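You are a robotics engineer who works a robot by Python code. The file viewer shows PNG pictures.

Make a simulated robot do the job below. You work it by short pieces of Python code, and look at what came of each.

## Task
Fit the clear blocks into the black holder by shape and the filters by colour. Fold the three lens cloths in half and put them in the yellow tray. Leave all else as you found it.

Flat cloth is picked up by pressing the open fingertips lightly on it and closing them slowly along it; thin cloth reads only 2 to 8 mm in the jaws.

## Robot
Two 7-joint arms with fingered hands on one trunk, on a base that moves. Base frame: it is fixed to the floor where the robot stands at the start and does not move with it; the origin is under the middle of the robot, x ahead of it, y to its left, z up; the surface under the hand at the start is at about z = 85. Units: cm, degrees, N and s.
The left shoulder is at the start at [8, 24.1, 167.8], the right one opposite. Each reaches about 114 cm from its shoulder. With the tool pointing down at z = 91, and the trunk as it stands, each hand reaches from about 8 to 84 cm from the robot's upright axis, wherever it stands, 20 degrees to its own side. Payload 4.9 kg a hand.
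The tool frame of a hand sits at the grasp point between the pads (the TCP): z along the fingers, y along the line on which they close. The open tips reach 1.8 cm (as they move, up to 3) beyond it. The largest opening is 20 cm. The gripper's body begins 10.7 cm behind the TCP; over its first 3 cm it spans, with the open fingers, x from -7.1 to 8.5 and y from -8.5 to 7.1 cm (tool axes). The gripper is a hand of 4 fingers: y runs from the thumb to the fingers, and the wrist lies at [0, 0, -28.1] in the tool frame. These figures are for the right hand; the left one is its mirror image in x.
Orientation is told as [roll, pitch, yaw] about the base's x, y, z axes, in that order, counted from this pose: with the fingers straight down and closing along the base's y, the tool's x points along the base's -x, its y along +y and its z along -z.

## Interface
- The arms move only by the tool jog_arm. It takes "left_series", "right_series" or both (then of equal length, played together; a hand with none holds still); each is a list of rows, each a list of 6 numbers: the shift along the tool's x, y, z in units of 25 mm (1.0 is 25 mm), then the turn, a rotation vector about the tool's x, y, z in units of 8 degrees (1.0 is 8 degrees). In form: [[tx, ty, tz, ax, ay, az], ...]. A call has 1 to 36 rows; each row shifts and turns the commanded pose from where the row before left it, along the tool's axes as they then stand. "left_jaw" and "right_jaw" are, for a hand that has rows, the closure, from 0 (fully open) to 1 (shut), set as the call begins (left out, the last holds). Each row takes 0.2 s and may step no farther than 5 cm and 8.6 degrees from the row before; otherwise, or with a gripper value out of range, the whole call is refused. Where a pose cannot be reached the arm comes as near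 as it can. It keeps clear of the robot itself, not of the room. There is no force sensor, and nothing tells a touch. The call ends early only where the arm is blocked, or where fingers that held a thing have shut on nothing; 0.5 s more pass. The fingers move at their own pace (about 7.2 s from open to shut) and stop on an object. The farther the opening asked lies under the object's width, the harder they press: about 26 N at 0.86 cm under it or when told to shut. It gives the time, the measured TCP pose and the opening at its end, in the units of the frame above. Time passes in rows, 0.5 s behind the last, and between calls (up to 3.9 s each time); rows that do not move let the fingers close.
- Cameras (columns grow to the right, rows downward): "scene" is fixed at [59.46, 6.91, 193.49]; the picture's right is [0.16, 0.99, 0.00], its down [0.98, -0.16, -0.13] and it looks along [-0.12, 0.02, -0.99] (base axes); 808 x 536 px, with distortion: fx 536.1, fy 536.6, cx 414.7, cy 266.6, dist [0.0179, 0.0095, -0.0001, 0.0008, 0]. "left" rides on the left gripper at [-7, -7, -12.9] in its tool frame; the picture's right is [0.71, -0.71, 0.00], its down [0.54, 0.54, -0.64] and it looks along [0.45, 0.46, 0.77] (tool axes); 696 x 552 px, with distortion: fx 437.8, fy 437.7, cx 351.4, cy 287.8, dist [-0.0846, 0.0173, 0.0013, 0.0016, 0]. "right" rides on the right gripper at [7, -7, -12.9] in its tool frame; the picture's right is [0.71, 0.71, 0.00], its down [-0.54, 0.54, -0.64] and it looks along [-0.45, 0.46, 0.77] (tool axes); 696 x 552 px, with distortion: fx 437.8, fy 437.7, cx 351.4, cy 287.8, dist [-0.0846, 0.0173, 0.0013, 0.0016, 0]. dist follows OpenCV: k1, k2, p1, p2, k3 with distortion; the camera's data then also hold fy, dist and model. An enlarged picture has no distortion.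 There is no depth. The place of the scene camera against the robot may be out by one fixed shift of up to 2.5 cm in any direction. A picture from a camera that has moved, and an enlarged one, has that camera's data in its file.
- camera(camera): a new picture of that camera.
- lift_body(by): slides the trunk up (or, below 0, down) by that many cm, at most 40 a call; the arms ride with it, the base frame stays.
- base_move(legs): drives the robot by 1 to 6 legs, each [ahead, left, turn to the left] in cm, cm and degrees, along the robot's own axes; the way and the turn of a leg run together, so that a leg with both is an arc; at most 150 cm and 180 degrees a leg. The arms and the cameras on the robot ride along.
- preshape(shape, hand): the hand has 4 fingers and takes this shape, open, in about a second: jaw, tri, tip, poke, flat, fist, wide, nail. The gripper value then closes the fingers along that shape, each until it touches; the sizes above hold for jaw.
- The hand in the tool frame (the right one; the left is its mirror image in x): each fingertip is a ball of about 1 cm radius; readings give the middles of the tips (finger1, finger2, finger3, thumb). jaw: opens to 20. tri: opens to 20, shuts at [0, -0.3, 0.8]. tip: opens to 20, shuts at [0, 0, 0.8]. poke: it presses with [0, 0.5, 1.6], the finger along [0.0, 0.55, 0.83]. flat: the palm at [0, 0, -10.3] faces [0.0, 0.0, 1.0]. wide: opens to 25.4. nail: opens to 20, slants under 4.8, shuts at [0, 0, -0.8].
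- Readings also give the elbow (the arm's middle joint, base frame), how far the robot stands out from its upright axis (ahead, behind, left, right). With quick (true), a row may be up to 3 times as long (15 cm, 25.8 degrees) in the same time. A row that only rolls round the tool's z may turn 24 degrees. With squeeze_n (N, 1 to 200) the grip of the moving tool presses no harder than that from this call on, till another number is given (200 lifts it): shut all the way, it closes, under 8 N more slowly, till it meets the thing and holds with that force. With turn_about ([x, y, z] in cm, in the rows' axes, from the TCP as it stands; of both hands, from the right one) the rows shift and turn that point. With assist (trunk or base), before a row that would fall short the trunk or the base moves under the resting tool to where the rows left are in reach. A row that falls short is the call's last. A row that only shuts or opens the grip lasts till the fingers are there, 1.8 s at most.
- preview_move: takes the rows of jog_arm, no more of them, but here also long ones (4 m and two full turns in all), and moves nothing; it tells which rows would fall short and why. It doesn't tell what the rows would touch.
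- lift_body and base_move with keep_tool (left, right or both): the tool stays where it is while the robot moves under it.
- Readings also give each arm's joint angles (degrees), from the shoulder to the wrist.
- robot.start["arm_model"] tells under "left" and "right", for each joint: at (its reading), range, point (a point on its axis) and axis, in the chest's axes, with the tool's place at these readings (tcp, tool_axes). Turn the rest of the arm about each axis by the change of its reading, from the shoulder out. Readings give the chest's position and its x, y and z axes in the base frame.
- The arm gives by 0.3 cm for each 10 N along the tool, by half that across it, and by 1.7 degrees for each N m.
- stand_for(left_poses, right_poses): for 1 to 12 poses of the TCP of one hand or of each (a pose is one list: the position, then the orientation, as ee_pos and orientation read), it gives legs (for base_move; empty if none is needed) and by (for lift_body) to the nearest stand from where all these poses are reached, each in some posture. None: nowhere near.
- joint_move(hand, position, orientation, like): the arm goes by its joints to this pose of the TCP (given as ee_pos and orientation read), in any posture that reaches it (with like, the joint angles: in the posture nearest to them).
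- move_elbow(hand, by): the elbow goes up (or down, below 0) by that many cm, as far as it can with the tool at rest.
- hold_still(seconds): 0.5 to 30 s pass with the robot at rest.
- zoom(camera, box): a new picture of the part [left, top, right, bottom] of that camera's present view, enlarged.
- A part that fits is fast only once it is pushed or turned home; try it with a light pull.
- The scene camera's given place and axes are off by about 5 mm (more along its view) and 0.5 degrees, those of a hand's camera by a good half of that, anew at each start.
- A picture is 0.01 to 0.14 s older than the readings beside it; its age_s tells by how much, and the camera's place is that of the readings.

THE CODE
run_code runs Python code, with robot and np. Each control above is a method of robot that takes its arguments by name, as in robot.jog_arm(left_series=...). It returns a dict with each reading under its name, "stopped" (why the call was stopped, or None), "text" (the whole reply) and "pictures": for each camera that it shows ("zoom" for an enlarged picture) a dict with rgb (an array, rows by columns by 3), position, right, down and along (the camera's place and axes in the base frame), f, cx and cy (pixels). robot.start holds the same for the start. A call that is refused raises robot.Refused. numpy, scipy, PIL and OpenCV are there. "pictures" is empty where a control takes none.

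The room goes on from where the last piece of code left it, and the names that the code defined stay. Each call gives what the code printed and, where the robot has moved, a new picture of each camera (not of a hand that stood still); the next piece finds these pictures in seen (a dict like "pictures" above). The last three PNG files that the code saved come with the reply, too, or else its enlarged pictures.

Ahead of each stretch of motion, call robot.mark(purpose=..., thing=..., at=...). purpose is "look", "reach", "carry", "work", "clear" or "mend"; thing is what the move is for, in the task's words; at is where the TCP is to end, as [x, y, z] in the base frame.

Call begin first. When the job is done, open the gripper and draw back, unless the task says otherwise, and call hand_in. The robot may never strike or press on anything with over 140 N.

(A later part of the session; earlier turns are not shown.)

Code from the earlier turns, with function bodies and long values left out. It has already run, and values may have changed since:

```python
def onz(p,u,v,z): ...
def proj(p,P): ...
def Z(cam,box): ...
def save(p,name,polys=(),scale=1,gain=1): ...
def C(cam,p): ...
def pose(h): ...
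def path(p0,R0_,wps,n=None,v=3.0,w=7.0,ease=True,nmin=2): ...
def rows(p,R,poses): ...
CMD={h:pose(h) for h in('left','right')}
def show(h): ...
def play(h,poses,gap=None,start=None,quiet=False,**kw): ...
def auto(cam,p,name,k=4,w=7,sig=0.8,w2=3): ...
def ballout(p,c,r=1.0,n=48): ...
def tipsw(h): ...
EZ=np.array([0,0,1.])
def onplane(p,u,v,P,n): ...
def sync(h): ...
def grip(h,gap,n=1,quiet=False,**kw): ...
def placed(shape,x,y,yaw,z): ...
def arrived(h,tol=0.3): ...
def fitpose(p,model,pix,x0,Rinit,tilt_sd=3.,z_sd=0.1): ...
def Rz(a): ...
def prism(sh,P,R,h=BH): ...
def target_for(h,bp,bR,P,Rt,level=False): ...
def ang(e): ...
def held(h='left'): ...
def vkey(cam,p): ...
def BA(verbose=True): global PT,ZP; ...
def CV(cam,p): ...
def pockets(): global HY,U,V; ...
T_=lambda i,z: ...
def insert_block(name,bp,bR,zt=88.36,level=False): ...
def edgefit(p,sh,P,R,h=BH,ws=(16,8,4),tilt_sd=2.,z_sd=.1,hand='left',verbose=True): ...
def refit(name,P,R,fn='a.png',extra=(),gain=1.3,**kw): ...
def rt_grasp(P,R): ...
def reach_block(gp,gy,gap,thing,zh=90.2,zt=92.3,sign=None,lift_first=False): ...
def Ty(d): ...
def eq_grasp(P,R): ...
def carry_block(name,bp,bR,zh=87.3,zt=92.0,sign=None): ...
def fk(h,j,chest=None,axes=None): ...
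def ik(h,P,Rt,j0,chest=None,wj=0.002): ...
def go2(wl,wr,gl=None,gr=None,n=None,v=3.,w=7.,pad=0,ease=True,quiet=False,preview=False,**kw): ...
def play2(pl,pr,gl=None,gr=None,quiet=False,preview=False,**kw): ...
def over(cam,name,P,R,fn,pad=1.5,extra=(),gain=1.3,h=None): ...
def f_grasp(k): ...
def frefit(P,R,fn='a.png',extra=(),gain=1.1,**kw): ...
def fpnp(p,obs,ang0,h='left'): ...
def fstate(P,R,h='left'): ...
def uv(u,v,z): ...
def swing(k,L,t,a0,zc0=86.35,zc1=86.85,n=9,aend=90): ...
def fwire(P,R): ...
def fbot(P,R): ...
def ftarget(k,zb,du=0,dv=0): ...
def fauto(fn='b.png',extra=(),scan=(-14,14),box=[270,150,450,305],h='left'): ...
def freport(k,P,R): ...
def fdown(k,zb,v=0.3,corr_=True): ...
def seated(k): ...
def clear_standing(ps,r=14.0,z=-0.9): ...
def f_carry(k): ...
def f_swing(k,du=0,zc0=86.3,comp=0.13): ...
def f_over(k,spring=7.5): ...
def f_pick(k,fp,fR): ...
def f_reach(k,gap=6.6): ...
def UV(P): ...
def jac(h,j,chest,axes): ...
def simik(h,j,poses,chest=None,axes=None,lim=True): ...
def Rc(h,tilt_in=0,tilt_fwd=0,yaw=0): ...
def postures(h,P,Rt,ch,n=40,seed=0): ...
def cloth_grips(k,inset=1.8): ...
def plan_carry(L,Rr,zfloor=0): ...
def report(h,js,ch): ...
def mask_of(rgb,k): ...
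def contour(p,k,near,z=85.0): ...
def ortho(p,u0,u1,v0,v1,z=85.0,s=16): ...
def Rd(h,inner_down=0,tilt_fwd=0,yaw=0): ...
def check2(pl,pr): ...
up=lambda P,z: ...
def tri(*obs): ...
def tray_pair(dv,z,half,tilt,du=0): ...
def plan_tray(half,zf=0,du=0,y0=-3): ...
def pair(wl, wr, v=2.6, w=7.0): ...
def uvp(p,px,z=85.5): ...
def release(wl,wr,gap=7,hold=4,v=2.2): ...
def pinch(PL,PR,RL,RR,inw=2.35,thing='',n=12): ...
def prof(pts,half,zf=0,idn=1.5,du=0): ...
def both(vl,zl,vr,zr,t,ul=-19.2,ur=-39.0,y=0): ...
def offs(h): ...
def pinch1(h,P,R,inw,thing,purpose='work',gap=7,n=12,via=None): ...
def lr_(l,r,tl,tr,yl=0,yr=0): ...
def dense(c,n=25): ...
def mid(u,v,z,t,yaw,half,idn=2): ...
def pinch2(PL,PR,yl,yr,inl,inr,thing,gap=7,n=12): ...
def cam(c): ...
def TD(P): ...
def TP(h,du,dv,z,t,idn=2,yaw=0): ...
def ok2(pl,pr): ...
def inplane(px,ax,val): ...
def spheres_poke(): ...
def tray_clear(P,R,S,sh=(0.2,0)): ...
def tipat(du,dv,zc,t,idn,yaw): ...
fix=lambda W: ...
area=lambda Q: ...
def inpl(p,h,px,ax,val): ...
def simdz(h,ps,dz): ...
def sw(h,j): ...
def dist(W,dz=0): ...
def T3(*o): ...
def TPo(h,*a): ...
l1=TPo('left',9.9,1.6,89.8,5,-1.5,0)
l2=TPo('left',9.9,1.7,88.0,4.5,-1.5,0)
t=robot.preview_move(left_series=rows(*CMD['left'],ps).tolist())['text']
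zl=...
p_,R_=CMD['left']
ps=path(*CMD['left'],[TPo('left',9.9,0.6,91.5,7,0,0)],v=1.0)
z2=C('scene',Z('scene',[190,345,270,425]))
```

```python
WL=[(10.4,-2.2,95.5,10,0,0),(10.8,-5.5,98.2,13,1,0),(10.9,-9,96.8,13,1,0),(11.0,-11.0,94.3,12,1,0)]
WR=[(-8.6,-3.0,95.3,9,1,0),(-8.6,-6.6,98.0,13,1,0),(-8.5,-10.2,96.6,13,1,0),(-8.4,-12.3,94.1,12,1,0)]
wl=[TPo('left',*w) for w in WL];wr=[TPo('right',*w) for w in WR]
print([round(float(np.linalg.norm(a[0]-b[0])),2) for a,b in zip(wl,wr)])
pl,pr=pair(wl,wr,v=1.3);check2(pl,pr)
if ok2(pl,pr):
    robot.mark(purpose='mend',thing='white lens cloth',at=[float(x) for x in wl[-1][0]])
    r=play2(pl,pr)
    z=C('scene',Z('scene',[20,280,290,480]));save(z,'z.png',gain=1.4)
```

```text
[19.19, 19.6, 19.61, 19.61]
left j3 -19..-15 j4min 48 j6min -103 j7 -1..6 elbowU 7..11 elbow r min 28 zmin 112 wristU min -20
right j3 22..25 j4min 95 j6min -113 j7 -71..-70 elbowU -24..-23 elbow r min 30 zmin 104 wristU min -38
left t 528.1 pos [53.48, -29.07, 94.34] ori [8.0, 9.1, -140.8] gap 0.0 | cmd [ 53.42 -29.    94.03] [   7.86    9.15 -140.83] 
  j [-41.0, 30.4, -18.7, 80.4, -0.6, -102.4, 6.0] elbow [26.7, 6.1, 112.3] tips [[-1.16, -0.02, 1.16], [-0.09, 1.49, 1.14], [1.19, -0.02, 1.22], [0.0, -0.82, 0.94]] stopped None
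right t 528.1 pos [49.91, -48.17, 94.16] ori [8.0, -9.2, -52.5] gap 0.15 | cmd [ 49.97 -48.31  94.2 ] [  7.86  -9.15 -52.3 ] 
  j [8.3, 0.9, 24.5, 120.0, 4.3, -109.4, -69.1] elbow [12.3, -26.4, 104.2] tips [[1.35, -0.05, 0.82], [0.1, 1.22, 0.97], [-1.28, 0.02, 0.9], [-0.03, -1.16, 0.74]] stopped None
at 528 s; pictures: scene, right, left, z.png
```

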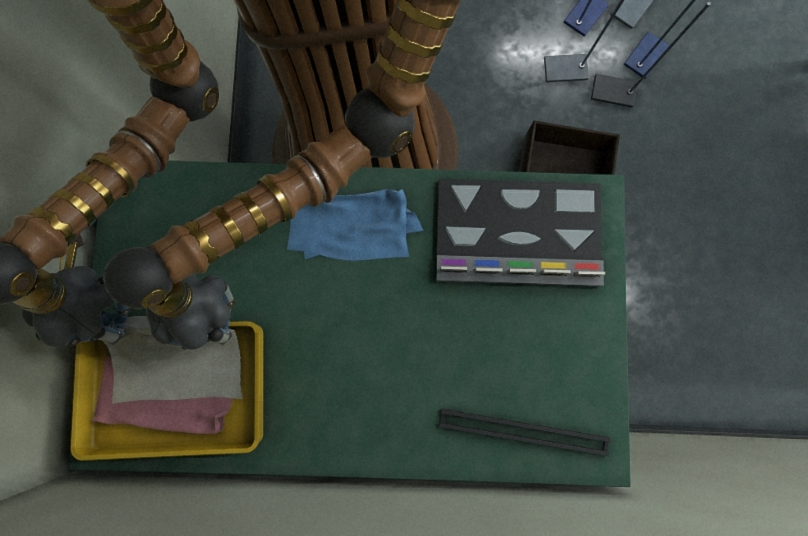

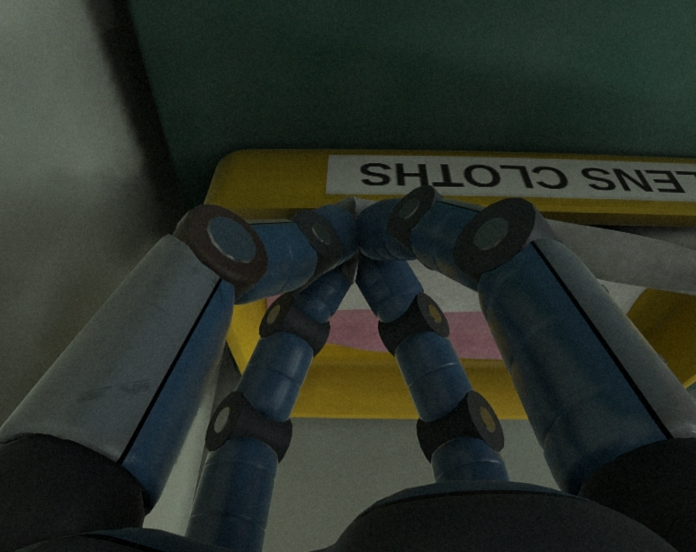

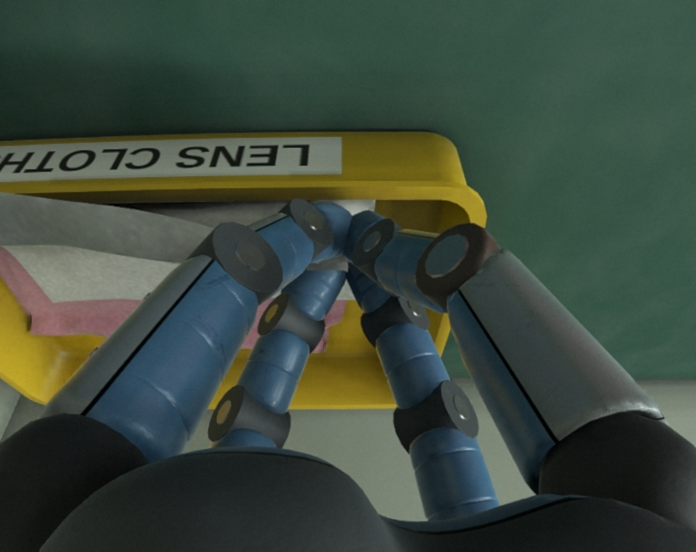

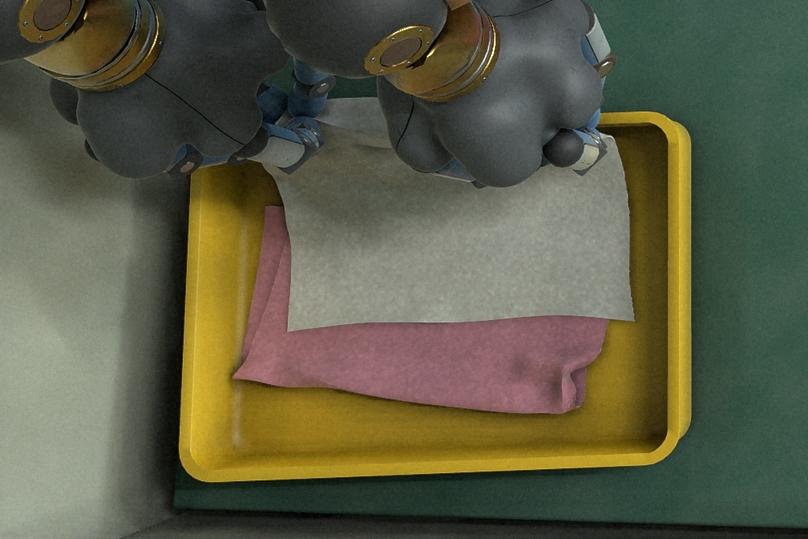

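```python
pL=C('left',seen['left']);pR=C('right',seen['right'])
print('BL',TD(uvp(z,(634,320),85.6)),'BR',TD(uvp(z,(288,331),85.9)),T3((z,288,331),(pL,53,303)))
z2=C('scene',Z('scene',[90,295,240,365]));save(z2,'z.png',gain=1.5)
zl=C('left',Z('left',[0,160,300,350]));save(zl,'zl.png',gain=1.7)
print(TD(pose('left')[0]),TD(pose('right')[0]))
```

```text
BL [12.8  2.9] BR [-12.    2.6] ([-12.0, 2.7], 85.64, 1.4)
[ 11.1 -11. ] [ -8.3 -12.4]
at 528 s; pictures: z.png, zl.png
```

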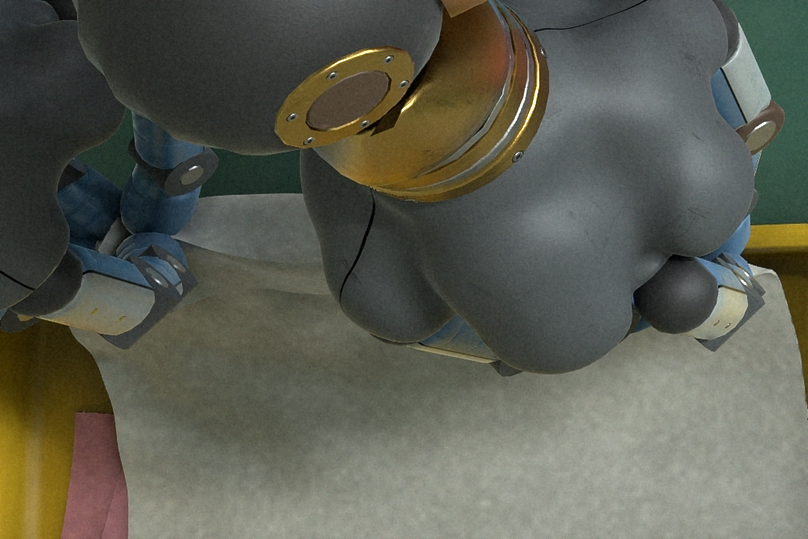

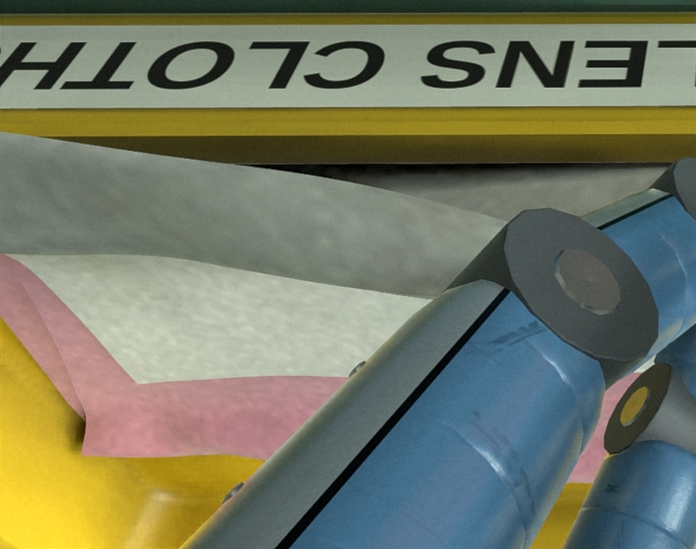

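```python
for px in [(260,194),(260,262),(310,265)]:
    for zz in (90,91,92,93,94):
        X=onz(z2,px[0],px[1],zz);print(px,zz,TD(X),np.round(proj(zl,X)[0]))
```

```text
(260, 194) 90 [ -5.4 -13.7] [-105.   45.]
(260, 194) 91 [ -4.9 -13.7] [-107.   81.]
(260, 194) 92 [ -4.4 -13.6] [-108.  120.]
(260, 194) 93 [ -3.9 -13.6] [-109.  161.]
(260, 194) 94 [ -3.4 -13.5] [-111.  206.]
(260, 262) 90 [ -5.3 -11.4] [-13. 148.]
(260, 262) 91 [ -4.8 -11.3] [-12. 182.]
(260, 262) 92 [ -4.3 -11.3] [-11. 219.]
(260, 262) 93 [ -3.8 -11.3] [-10. 259.]
(260, 262) 94 [ -3.3 -11.2] [ -9. 301.]
(310, 265) 90 [ -3.6 -11.2] [ 80. 154.]
(310, 265) 91 [ -3.1 -11.2] [ 83. 188.]
(310, 265) 92 [ -2.6 -11.1] [ 86. 225.]
(310, 265) 93 [ -2.1 -11.1] [ 89. 264.]
(310, 265) 94 [ -1.6 -11.1] [ 93. 306.]
at 528 s; pictures: none, as the robot has not moved
```

```python
WL=[(10.9,-9.3,92.0,10,1,0),(10.8,-6.3,89.9,8,0,0),(10.7,-3.2,88.9,6,0,0),(10.6,-0.4,88.5,5,0,0)]
WR=[(-8.6,-10.3,92.0,10,1,0),(-8.8,-6.9,89.9,7,1,0),(-9.0,-3.5,88.9,4,1,0),(-9.1,-0.5,88.4,2,1,0)]
wl=[TPo('left',*w) for w in WL];wr=[TPo('right',*w) for w in WR]
print([round(float(np.linalg.norm(a[0]-b[0])),2) for a,b in zip(wl,wr)])
pl,pr=pair(wl,wr,v=1.1);check2(pl,pr)
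if ok2(pl,pr):
    robot.mark(purpose='work',thing='white lens cloth',at=[float(x) for x in wl[-1][0]])
    r=play2(pl,pr)
    z=C('scene',Z('scene',[60,300,290,470]));save(z,'z.png',gain=1.4)
```

```text
[19.7, 19.78, 19.88, 19.87]
left j3 -18..-15 j4min 43 j6min -101 j7 -2..6 elbowU 7..11 elbow r min 28 zmin 113 wristU min -20
right j3 22..24 j4min 89 j6min -109 j7 -71..-70 elbowU -24..-23 elbow r min 30 zmin 104 wristU min -38
left t 531.7 pos [63.98, -30.74, 88.58] ori [3.6, 3.5, -141.3] gap 0.0 | cmd [ 63.91 -30.61  88.23] [   3.54    3.53 -141.45] 
  j [-39.9, 45.7, -14.7, 45.9, 6.9, -86.8, -1.1] elbow [34.0, 1.1, 120.5] tips [[-1.09, -0.1, 1.15], [-0.1, 1.62, 1.26], [1.09, 0.0, 1.34], [0.0, -0.82, 0.94]] stopped None
right t 531.7 pos [61.59, -50.26, 88.47] ori [0.8, -2.3, -51.4] gap 0.02 | cmd [ 61.61 -50.35  88.5 ] [  0.71  -2.12 -51.59] 
  j [7.7, 18.8, 23.6, 91.2, -7.8, -105.7, -71.2] elbow [25.7, -28.1, 107.8] tips [[1.39, 0.05, 0.97], [0.09, 1.31, 1.04], [-1.3, -0.09, 1.02], [-0.01, -1.17, 0.93]] stopped None
at 532 s; pictures: scene, right, left, z.png
```

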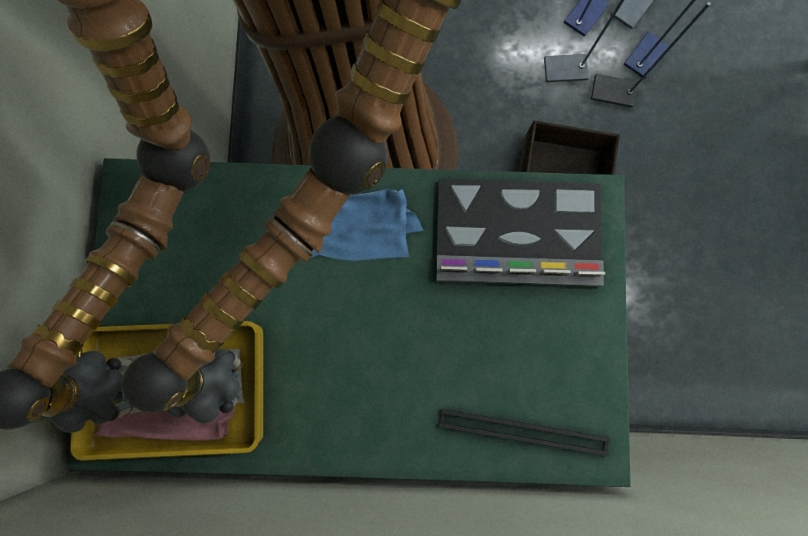

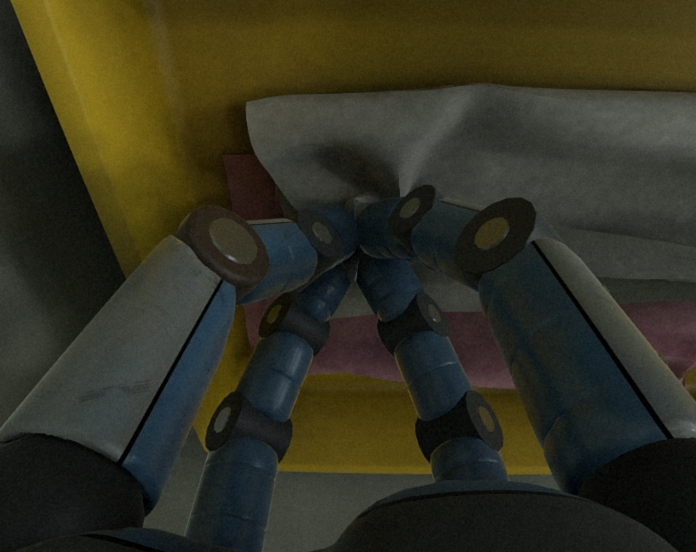

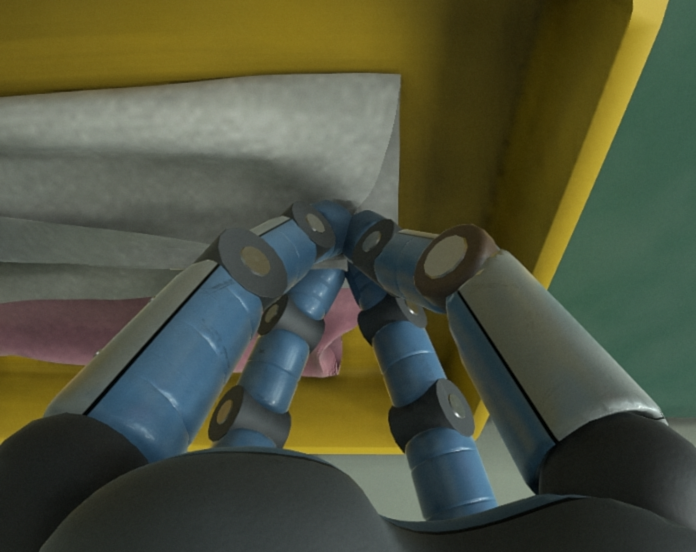

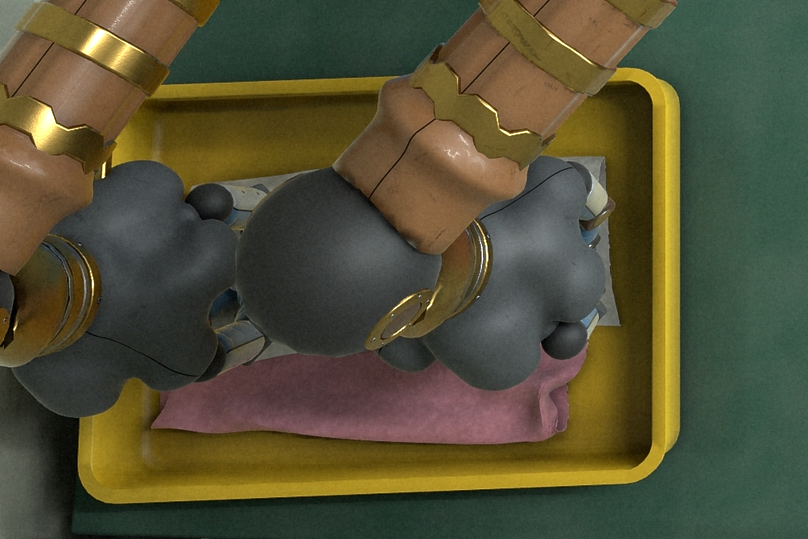

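```python
pL=C('left',seen['left']);pR=C('right',seen['right'])
print('BL',TD(uvp(z,(621,326),85.5)),'crL',T3((z,605,157),(pL,400,74)))
print('crR',[TD(uvp(pR,(247,101),zz)).tolist() for zz in (85.7,86.5)],'mid',[TD(uvp(pR,(640,91),zz)).tolist() for zz in (85.7,86.5)],[TD(uvp(pL,(60,93),zz)).tolist() for zz in (85.7,86.5)])
print('bottom edge',[TD(uvp(pR,p,85.9)).tolist() for p in [(335,318),(470,312),(660,303)]],[TD(uvp(pL,p,85.9)).tolist() for p in [(0,303),(140,298)]])
print('band far',[[TD(uvp(pL,p,zz)).tolist() for zz in (86.3,87.3)] for p in [(0,262),(170,270)]],'band near',[[TD(uvp(pL,p,zz)).tolist() for zz in (86.3,87.3)] for p in [(0,217),(200,243)]])
zl=C('left',Z('left',[0,50,440,340]));save(zl,'zl.png',gain=1.5)
zr=C('right',Z('right',[200,70,696,380]));save(zr,'zr.png',gain=2.7)
```

```text
BL [13.3  3.7] crL ([12.3, -6.6], 85.46, 0.0)
crR [[-12.9, -5.7], [-12.7, -6.0]] mid [[0.4, -6.4], [-0.1, -6.6]] [[0.3, -6.3], [0.9, -6.6]]
bottom edge [[-10.1, 4.7], [-3.6, 4.1], [5.6, 3.3]] [[-8.1, 4.4], [-0.1, 4.0]]
band far [[[-5.9, 1.1], [-4.8, 0.2]], [[2.3, 1.7], [2.9, 0.8]]] band near [[[-4.4, -1.4], [-3.4, -2.2]], [[4.1, 0.1], [4.5, -0.7]]]
at 532 s; pictures: zl.png, zr.png
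```

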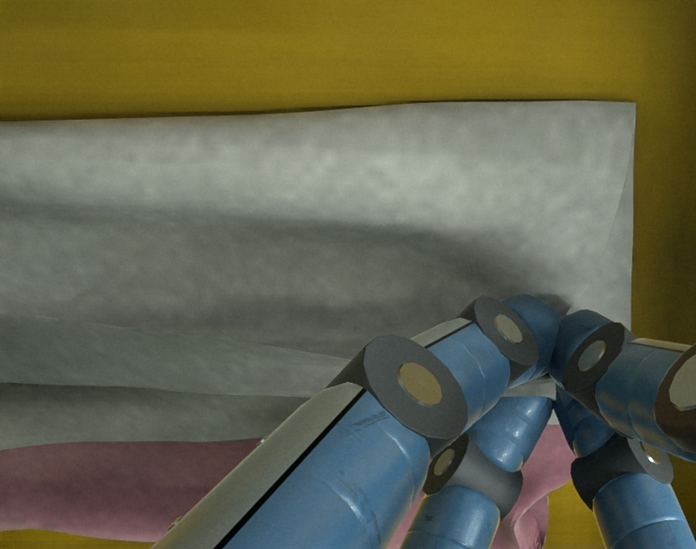

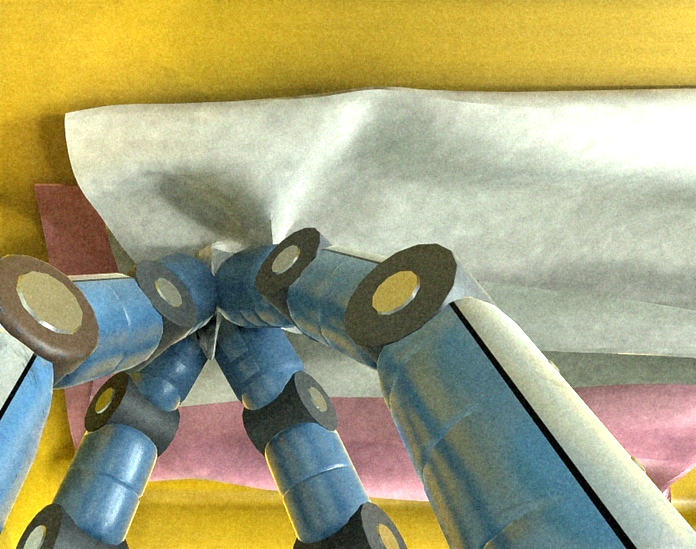

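```python
wl=[TPo('left',10.8,-0.8,90.5,5,0,0),TPo('left',11.5,-2.2,93,7,0,0)];wr=[TPo('right',-9.1,-0.9,90.3,2,0,0),TPo('right',-8.6,-2.2,92.5,4,-3,0)]
pl,pr=pair(wl,wr,v=1.3)
pl=[CMD['left']]*6+pl;pr=[CMD['right']]*6+pr
if ok2(pl,pr):
    robot.mark(purpose='mend',thing='white lens cloth',at=[float(x) for x in wr[-1][0]])
    r=play2(pl,pr,gl=4.2,gr=4.2)
    z=C('scene',Z('scene',[60,300,290,470]));save(z,'z.png',gain=1.4)
```

```text
left t 535.5 pos [62.25, -29.58, 93.04] ori [5.0, 5.1, -141.3] gap 4.25 | cmd [ 62.22 -29.51  92.73] [   4.96    4.94 -141.35] 
  j [-38.5, 40.7, -15.6, 61.3, 5.0, -95.5, 0.0] elbow [32.5, 3.3, 117.5] tips [[-3.06, 0.05, 0.74], [-0.02, 3.08, 0.78], [3.08, -0.02, 0.83], [-0.02, -3.09, 0.77]] stopped None
right t 535.5 pos [59.94, -49.6, 92.52] ori [5.0, -0.7, -51.5] gap 4.25 | cmd [ 59.98 -49.66  92.6 ] [  4.95  -0.71 -51.49] 
  j [8.2, 18.0, 25.1, 98.2, -3.3, -112.1, -72.1] elbow [25.0, -28.2, 107.5] tips [[3.11, 0.04, 0.82], [0.04, 3.06, 0.78], [-3.05, -0.01, 0.84], [0.01, -3.08, 0.79]] stopped None
at 536 s; pictures: scene, right, left, z.png
```

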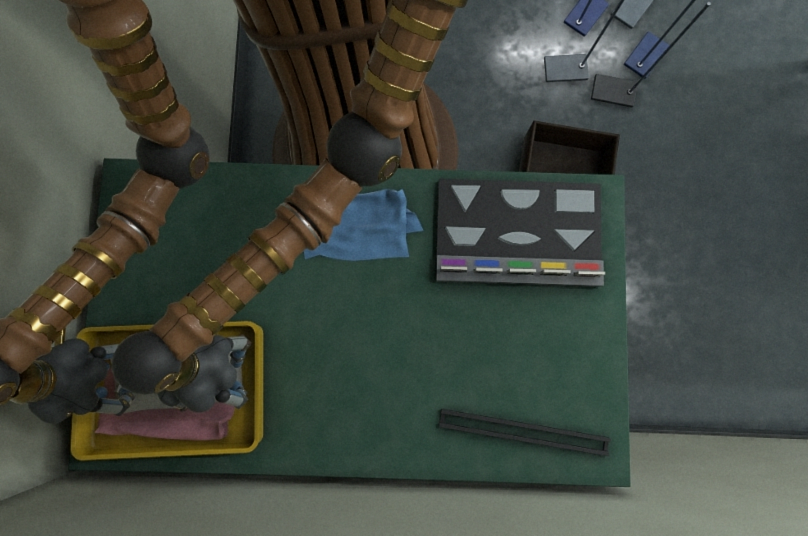

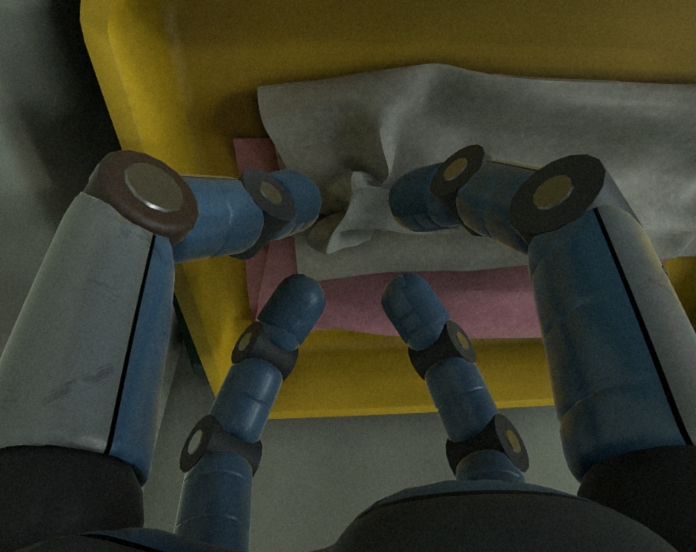

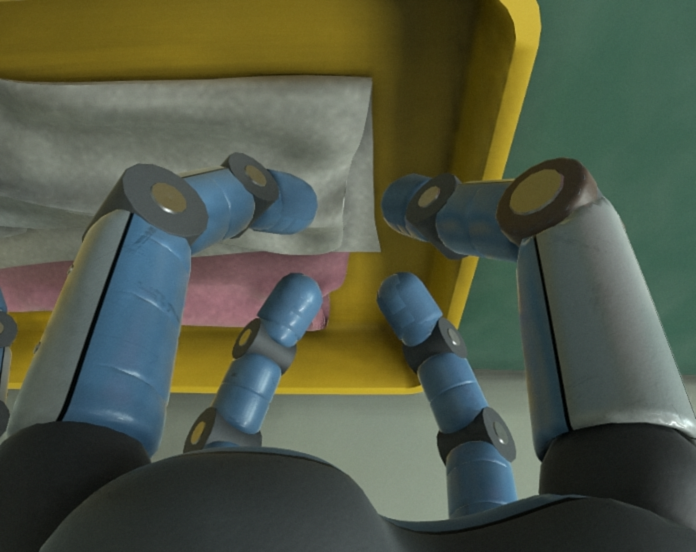

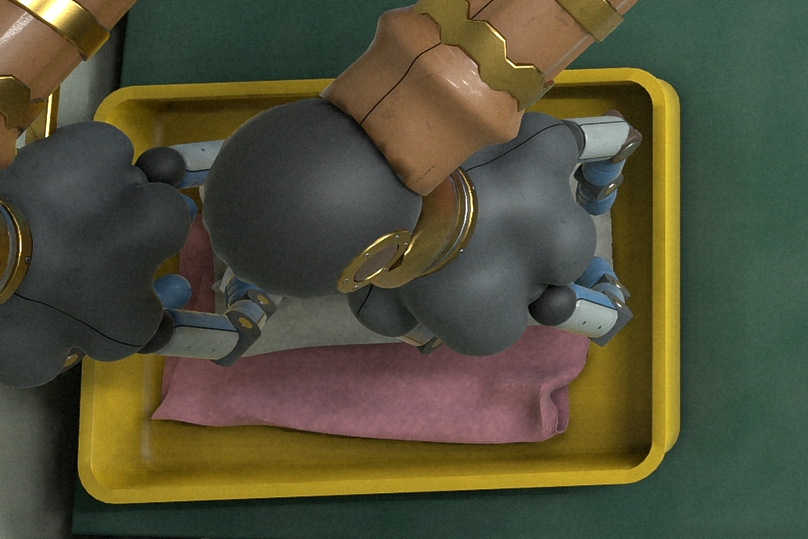

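```python
zl=C('left',Z('left',[190,60,430,300]));save(zl,'zl.png',gain=1.5)
zl2=C('left',Z('left',[0,60,260,300]));save(zl2,'zl2.png',gain=1.5)
zr=C('right',Z('right',[220,50,520,310]));save(zr,'zr.png',gain=2.7)
```

```text
at 536 s; pictures: zl.png, zl2.png, zr.png
```

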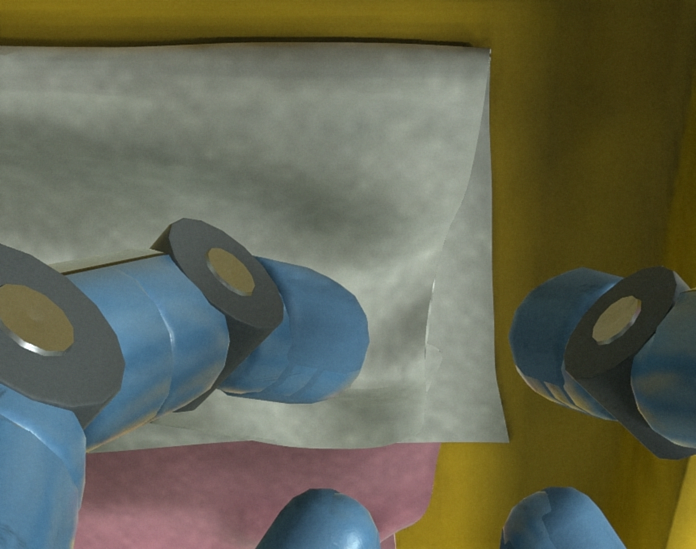

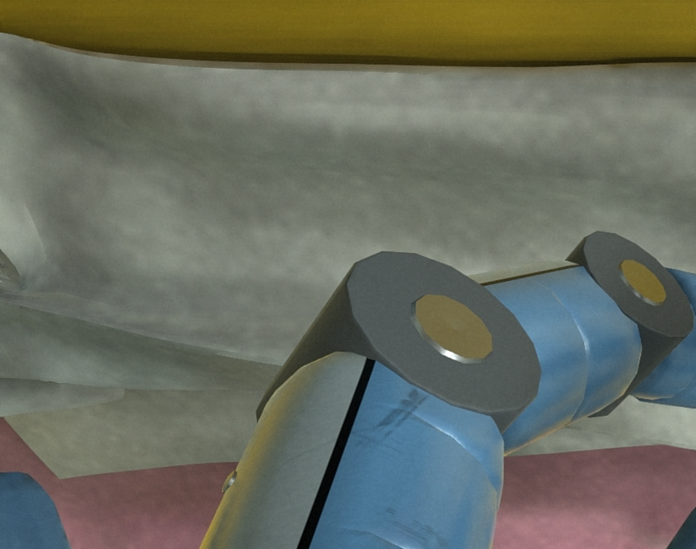

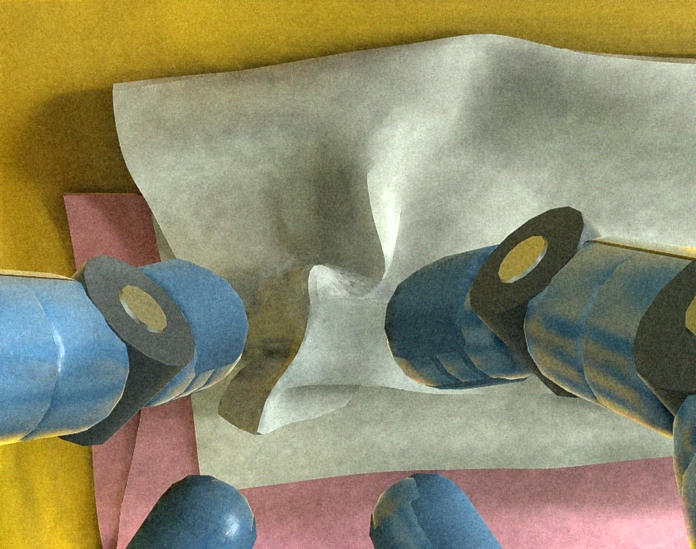

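```python
zl=C('left',Z('left',[280,160,396,276]));save(zl,'zl.png',gain=1.7)
zl2=C('left',Z('left',[290,55,406,171]));save(zl2,'zl2.png',gain=1.7)
zr=C('right',Z('right',[580,160,696,290]));save(zr,'zr.png',gain=2.7)
```

```text
at 536 s; pictures: zl.png, zl2.png, zr.png
```

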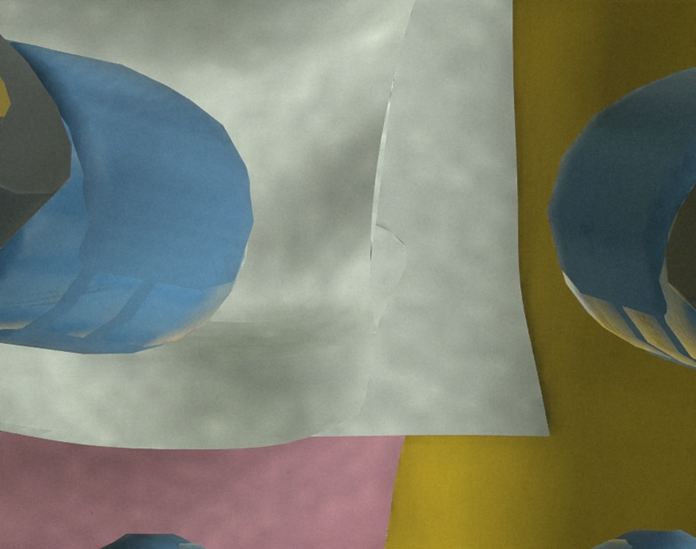

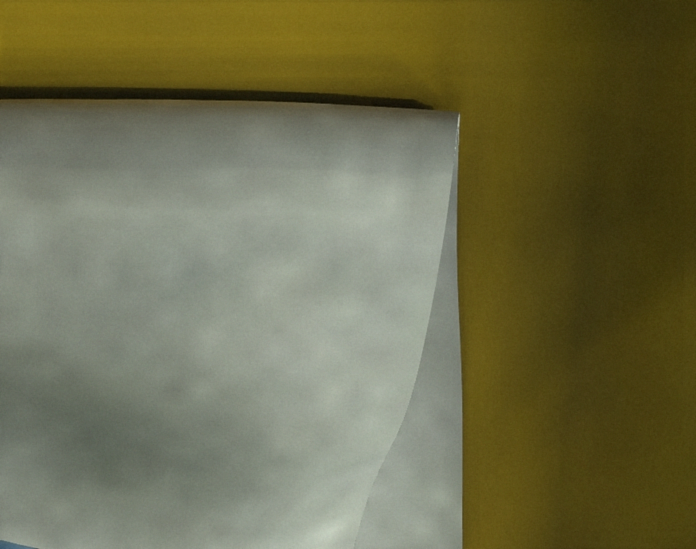

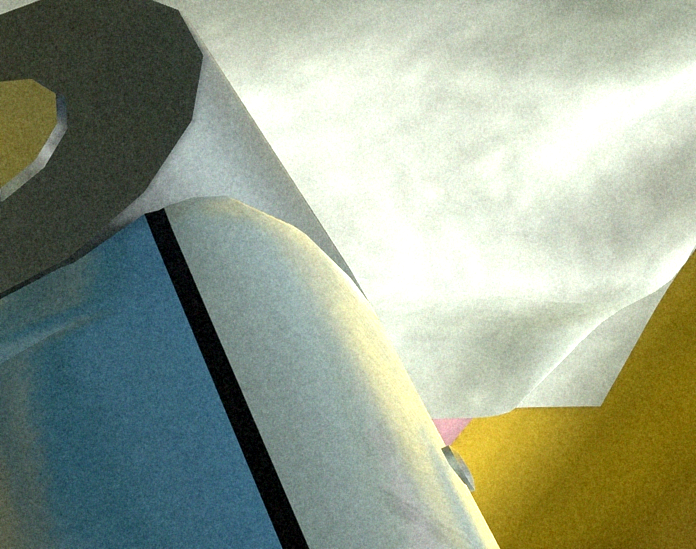

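```python
print('fold L',T3((zl,365,400),(zr,525,400)),T3((zl,373,240),(zr,610,318)),'BL',T3((zl,549,435),(zr,601,405)))
print('tuck corner',[TD(uvp(zl,(405,245),zz)).tolist() for zz in (85.6,86.2)])
z2=C('scene',Z('scene',[100,355,180,420]));save(z2,'z.png',gain=1.7)
zr2=C('right',Z('right',[290,160,410,270]));save(zr2,'zr.png',gain=2.9)
zl2=C('left',Z('left',[0,160,120,280]));save(zl2,'zl2.png',gain=1.9)
```

```text
fold L ([11.1, 2.7], 86.12, 12.7) ([11.2, 0.8], 86.14, 47.7) BL ([13.4, 3.8], 85.28, 1.7)
tuck corner [[11.6, 0.6], [11.6, 0.1]]
at 536 s; pictures: z.png, zr.png, zl2.png
```

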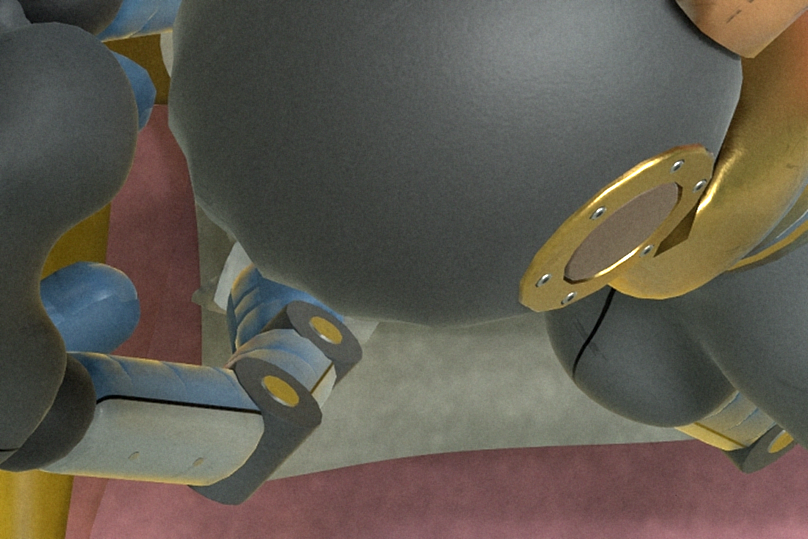

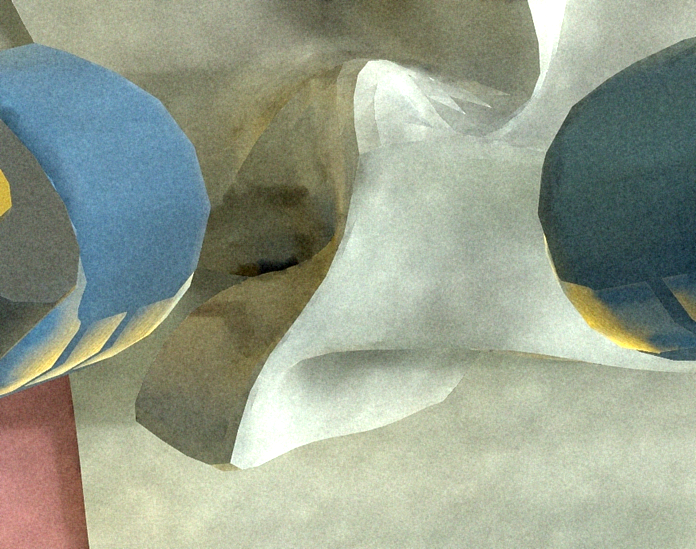

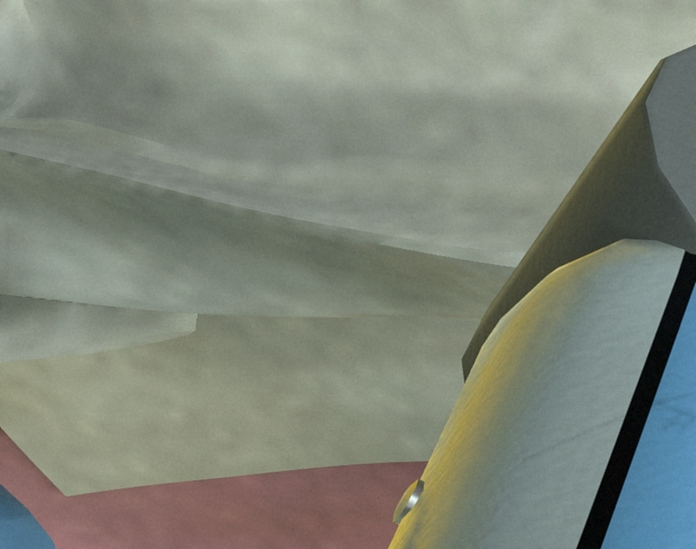

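```python
print(T3((zr2,235,467),(z2,222,311)),T3((zr2,136,418),(z2,195,297)),T3((zr2,450,398),(zl2,195,330)),T3((zr2,450,398),(z2,372,335)))
for px in [(365,65),(345,220),(235,467),(136,418),(200,310),(450,398),(480,350)]: print(px,[TD(uvp(zr2,px,zz)).tolist() for zz in (86,87,88)])
print('BR',T3((zl2,68,495),(zr2,92,590)), TD(uvp(zl2,(68,495),85.8)))
for px in [(365,400),(200,448),(373,240)]: print(px,[TD(uvp(zl,px,zz)).tolist() for zz in (86,87,88)],[np.round(proj(zr,onz(zl,px[0],px[1],zz))[0]).tolist() for zz in (86,86.5,87,87.5)])
```

```text
([-9.8, 0.5], 88.21, 0.0) ([-10.7, 0.2], 87.73, 2.5) ([-7.4, 1.6], 85.85, 1.0) ([-7.4, 1.4], 86.04, 2.2)
(365, 65) [[-8.4, -2.6], [-8.5, -3.2], [-8.5, -3.7]]
(345, 220) [[-8.6, -0.9], [-8.7, -1.5], [-8.7, -2.2]]
(235, 467) [[-9.8, 2.3], [-9.8, 1.5], [-9.8, 0.6]]
(136, 418) [[-10.9, 1.6], [-10.8, 0.8], [-10.7, -0.0]]
(200, 310) [[-10.1, 0.2], [-10.1, -0.5], [-10.0, -1.2]]
(450, 398) [[-7.5, 1.4], [-7.6, 0.6], [-7.7, -0.1]]
(480, 350) [[-7.2, 0.8], [-7.3, 0.0], [-7.4, -0.7]]
BR ([-11.6, 5.0], 85.21, 11.7) [-11.    4.6]
(365, 400) [[11.1, 2.6], [11.1, 1.8], [11.1, 0.9]] [[524.0, 378.0], [564.0, 376.0], [607.0, 374.0], [652.0, 371.0]]
(200, 448) [[9.0, 3.4], [9.1, 2.5], [9.3, 1.6]] [[355.0, 425.0], [395.0, 423.0], [437.0, 421.0], [481.0, 418.0]]
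(373, 240) [[11.2, 0.2], [11.2, -0.5], [11.2, -1.3]] [[633.0, 236.0], [677.0, 233.0], [723.0, 231.0], [771.0, 228.0]]
at 536 s; pictures: none, as the robot has not moved
```

```python
w1=TPo('right',-9.6,-0.2,90.2,1,0,0);w2=TPo('right',-9.6,0.0,88.3,0,0,0)
ps=path(*CMD['right'],[w1,w2],v=1.1)
robot.mark(purpose='mend',thing='white lens cloth',at=[float(x) for x in w2[0]])
r=play('right',ps+[w2]*1)
zr=C('right',Z('right',[230,140,470,350]));save(zr,'zr.png',gain=2.9)
```

```text
right t 537.3 pos [62.02, -50.86, 88.31] ori [0.1, -0.2, -51.4] gap 4.25 | cmd [ 62.05 -50.91  88.4 ] [  0.     0.   -51.56] 
  j [9.3, 21.0, 23.0, 87.9, -8.4, -106.7, -71.9] elbow [27.1, -28.7, 108.5] tips [[3.11, 0.04, 0.82], [0.04, 3.06, 0.78], [-3.05, -0.01, 0.84], [0.01, -3.08, 0.79]] stopped None
at 537 s; pictures: scene, right, zr.png
```

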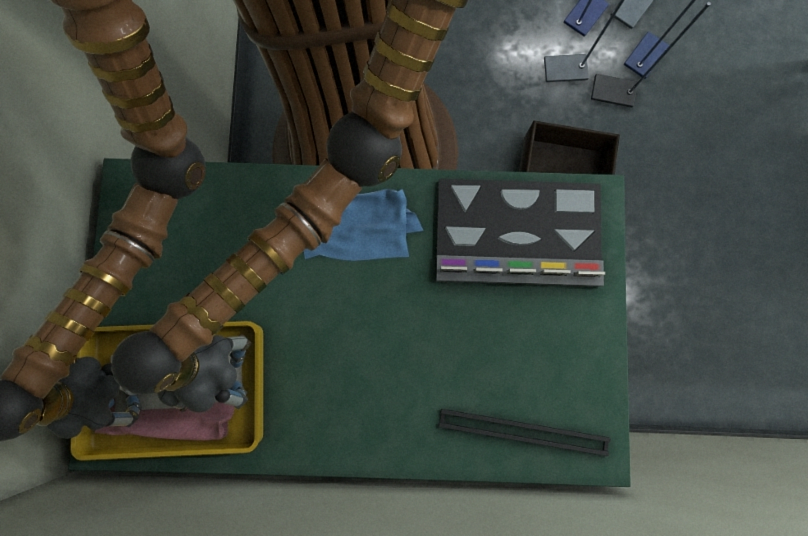

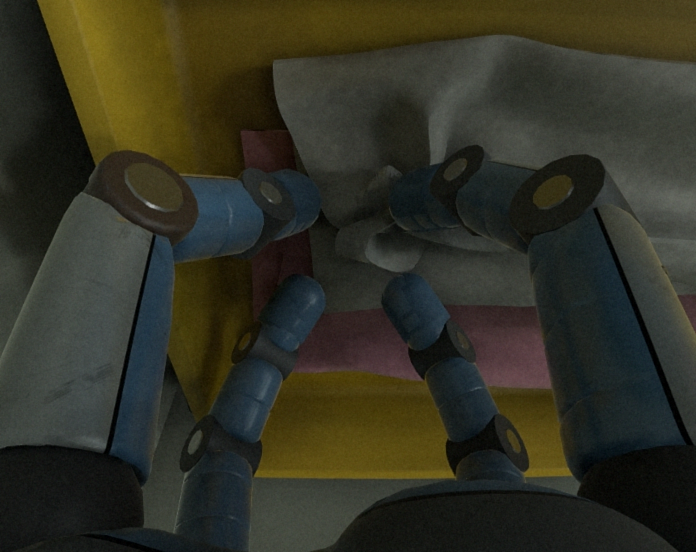

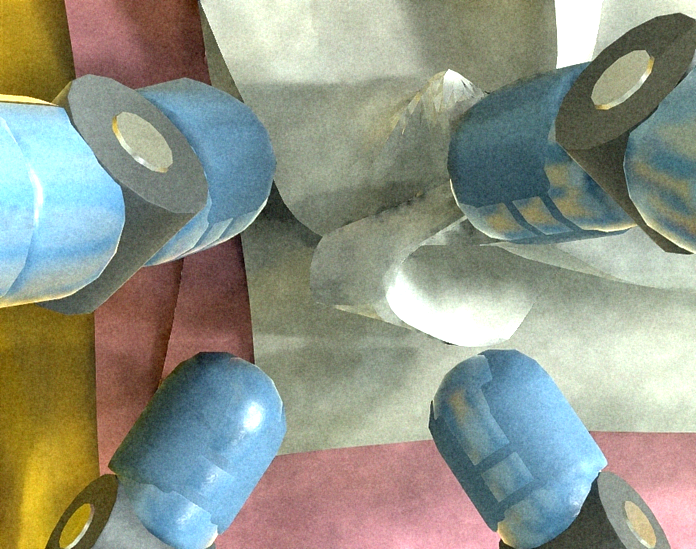

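```python
p_,R_=CMD['right'];w=TPo('right',-9.3,0.2,88.3,0,0,0)
r=play('right',path(p_,R_,[w],n=4)+[w]*5,gap=0,squeeze_n=18)
ps=path(*CMD['right'],[TPo('right',-9.8,0,92,4,1,0),TPo('right',-10.3,-2,97,12,2,0)],v=1.3);r=play('right',ps)
zl=C('left',Z('left',[0,40,440,340]));save(zl,'zl.png',gain=1.5)
z=C('scene',Z('scene',[60,300,290,470]));save(z,'z.png',gain=1.4)
```

```text
right t 541.4 pos [62.22, -50.6, 88.36] ori [0.1, -0.3, -51.4] gap 0.0 | cmd [ 62.28 -50.63  88.4 ] [  0.     0.   -51.56] 
  j [9.0, 21.1, 22.9, 87.9, -8.4, -106.7, -71.5] elbow [27.2, -28.7, 108.5] tips [[1.01, 0.11, 1.32], [-0.19, 0.67, 1.23], [-1.27, -0.06, 1.15], [-0.03, -0.78, 1.24]] stopped None
right t 544.0 pos [59.91, -51.26, 96.99] ori [7.3, -10.0, -52.5] gap 0.0 | cmd [ 59.98 -51.37  97.1 ] [  7.16  -9.85 -52.39] 
  j [8.6, 15.2, 24.0, 107.7, -2.9, -109.5, -71.9] elbow [23.0, -28.0, 106.7] tips [[1.23, 0.07, 1.12], [-0.11, 1.0, 0.97], [-1.33, 0.04, 1.09], [-0.04, -0.84, 0.9]] stopped None
at 544 s; pictures: scene, right, zl.png, z.png
```

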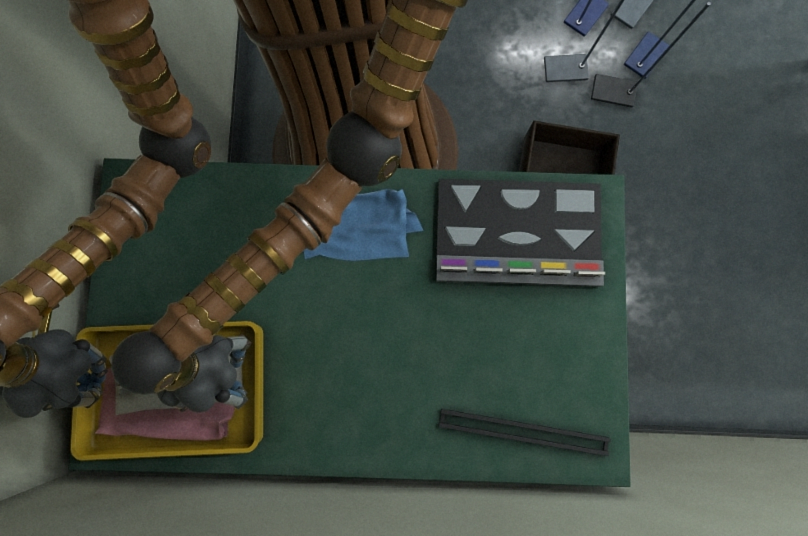

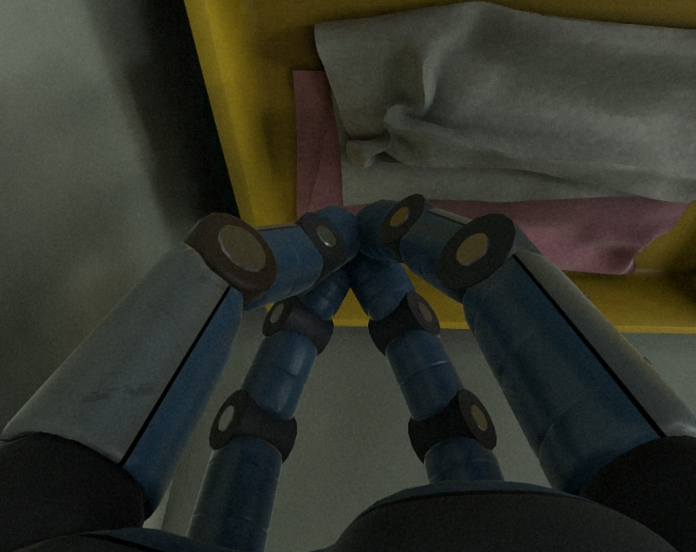

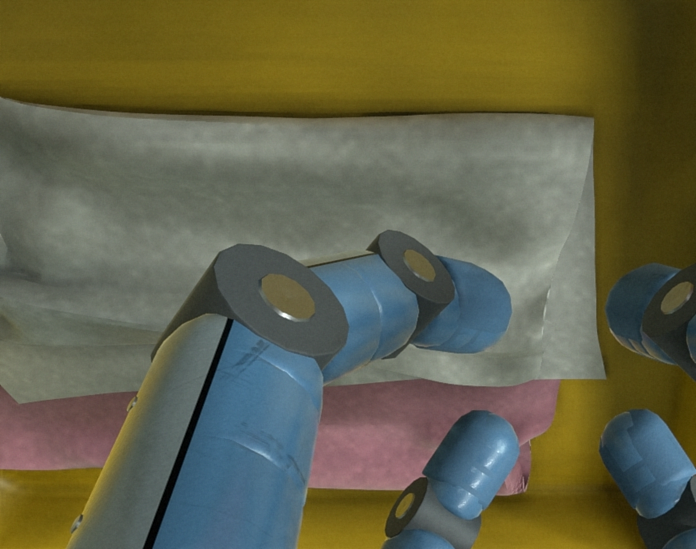

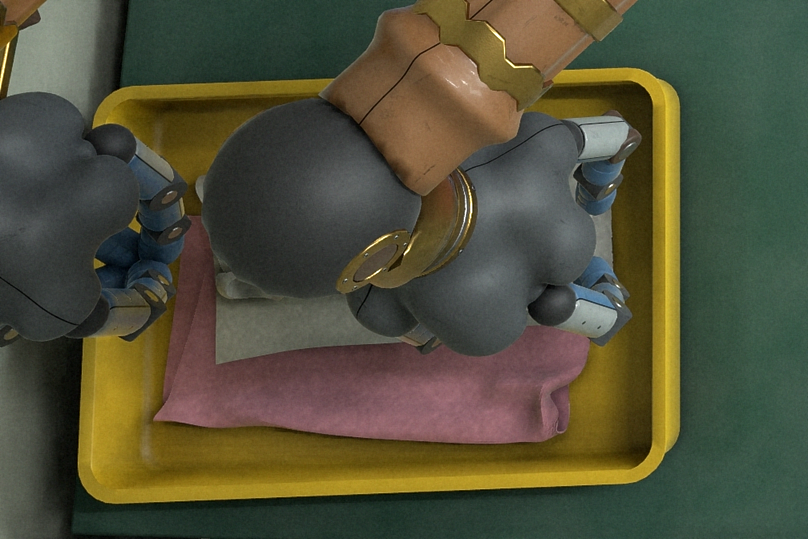

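```python
zr=C('right',Z('right',[280,0,560,220]));save(zr,'zr.png',gain=2.9)
pR=C('right',seen['right'])
for px in [(390,112),(425,100),(385,150),(355,150),(420,155),(470,135),(342,203),(315,25),(470,4),(560,170)]: print(px,[TD(uvp(pR,px,zz)).tolist() for zz in (86,87)])
zl=C('left',Z('left',[0,150,200,290]));save(zl,'zl.png',gain=1.7)
```

```text
(390, 112) [[-8.8, -2.1], [-8.9, -2.6]]
(425, 100) [[-7.1, -2.8], [-7.2, -3.3]]
(385, 150) [[-9.0, 0.3], [-9.0, -0.4]]
(355, 150) [[-10.7, 0.4], [-10.6, -0.3]]
(420, 155) [[-6.9, 0.6], [-7.1, -0.1]]
(470, 135) [[-4.3, -0.8], [-4.6, -1.4]]
(342, 203) [[-11.5, 4.4], [-11.4, 3.5]]
(315, 25) [[-12.5, -6.4], [-12.4, -6.8]]
(470, 4) [[-5.6, -7.4], [-5.8, -7.7]]
(560, 170) [[1.4, 1.4], [0.9, 0.6]]
at 544 s; pictures: zr.png, zl.png
```

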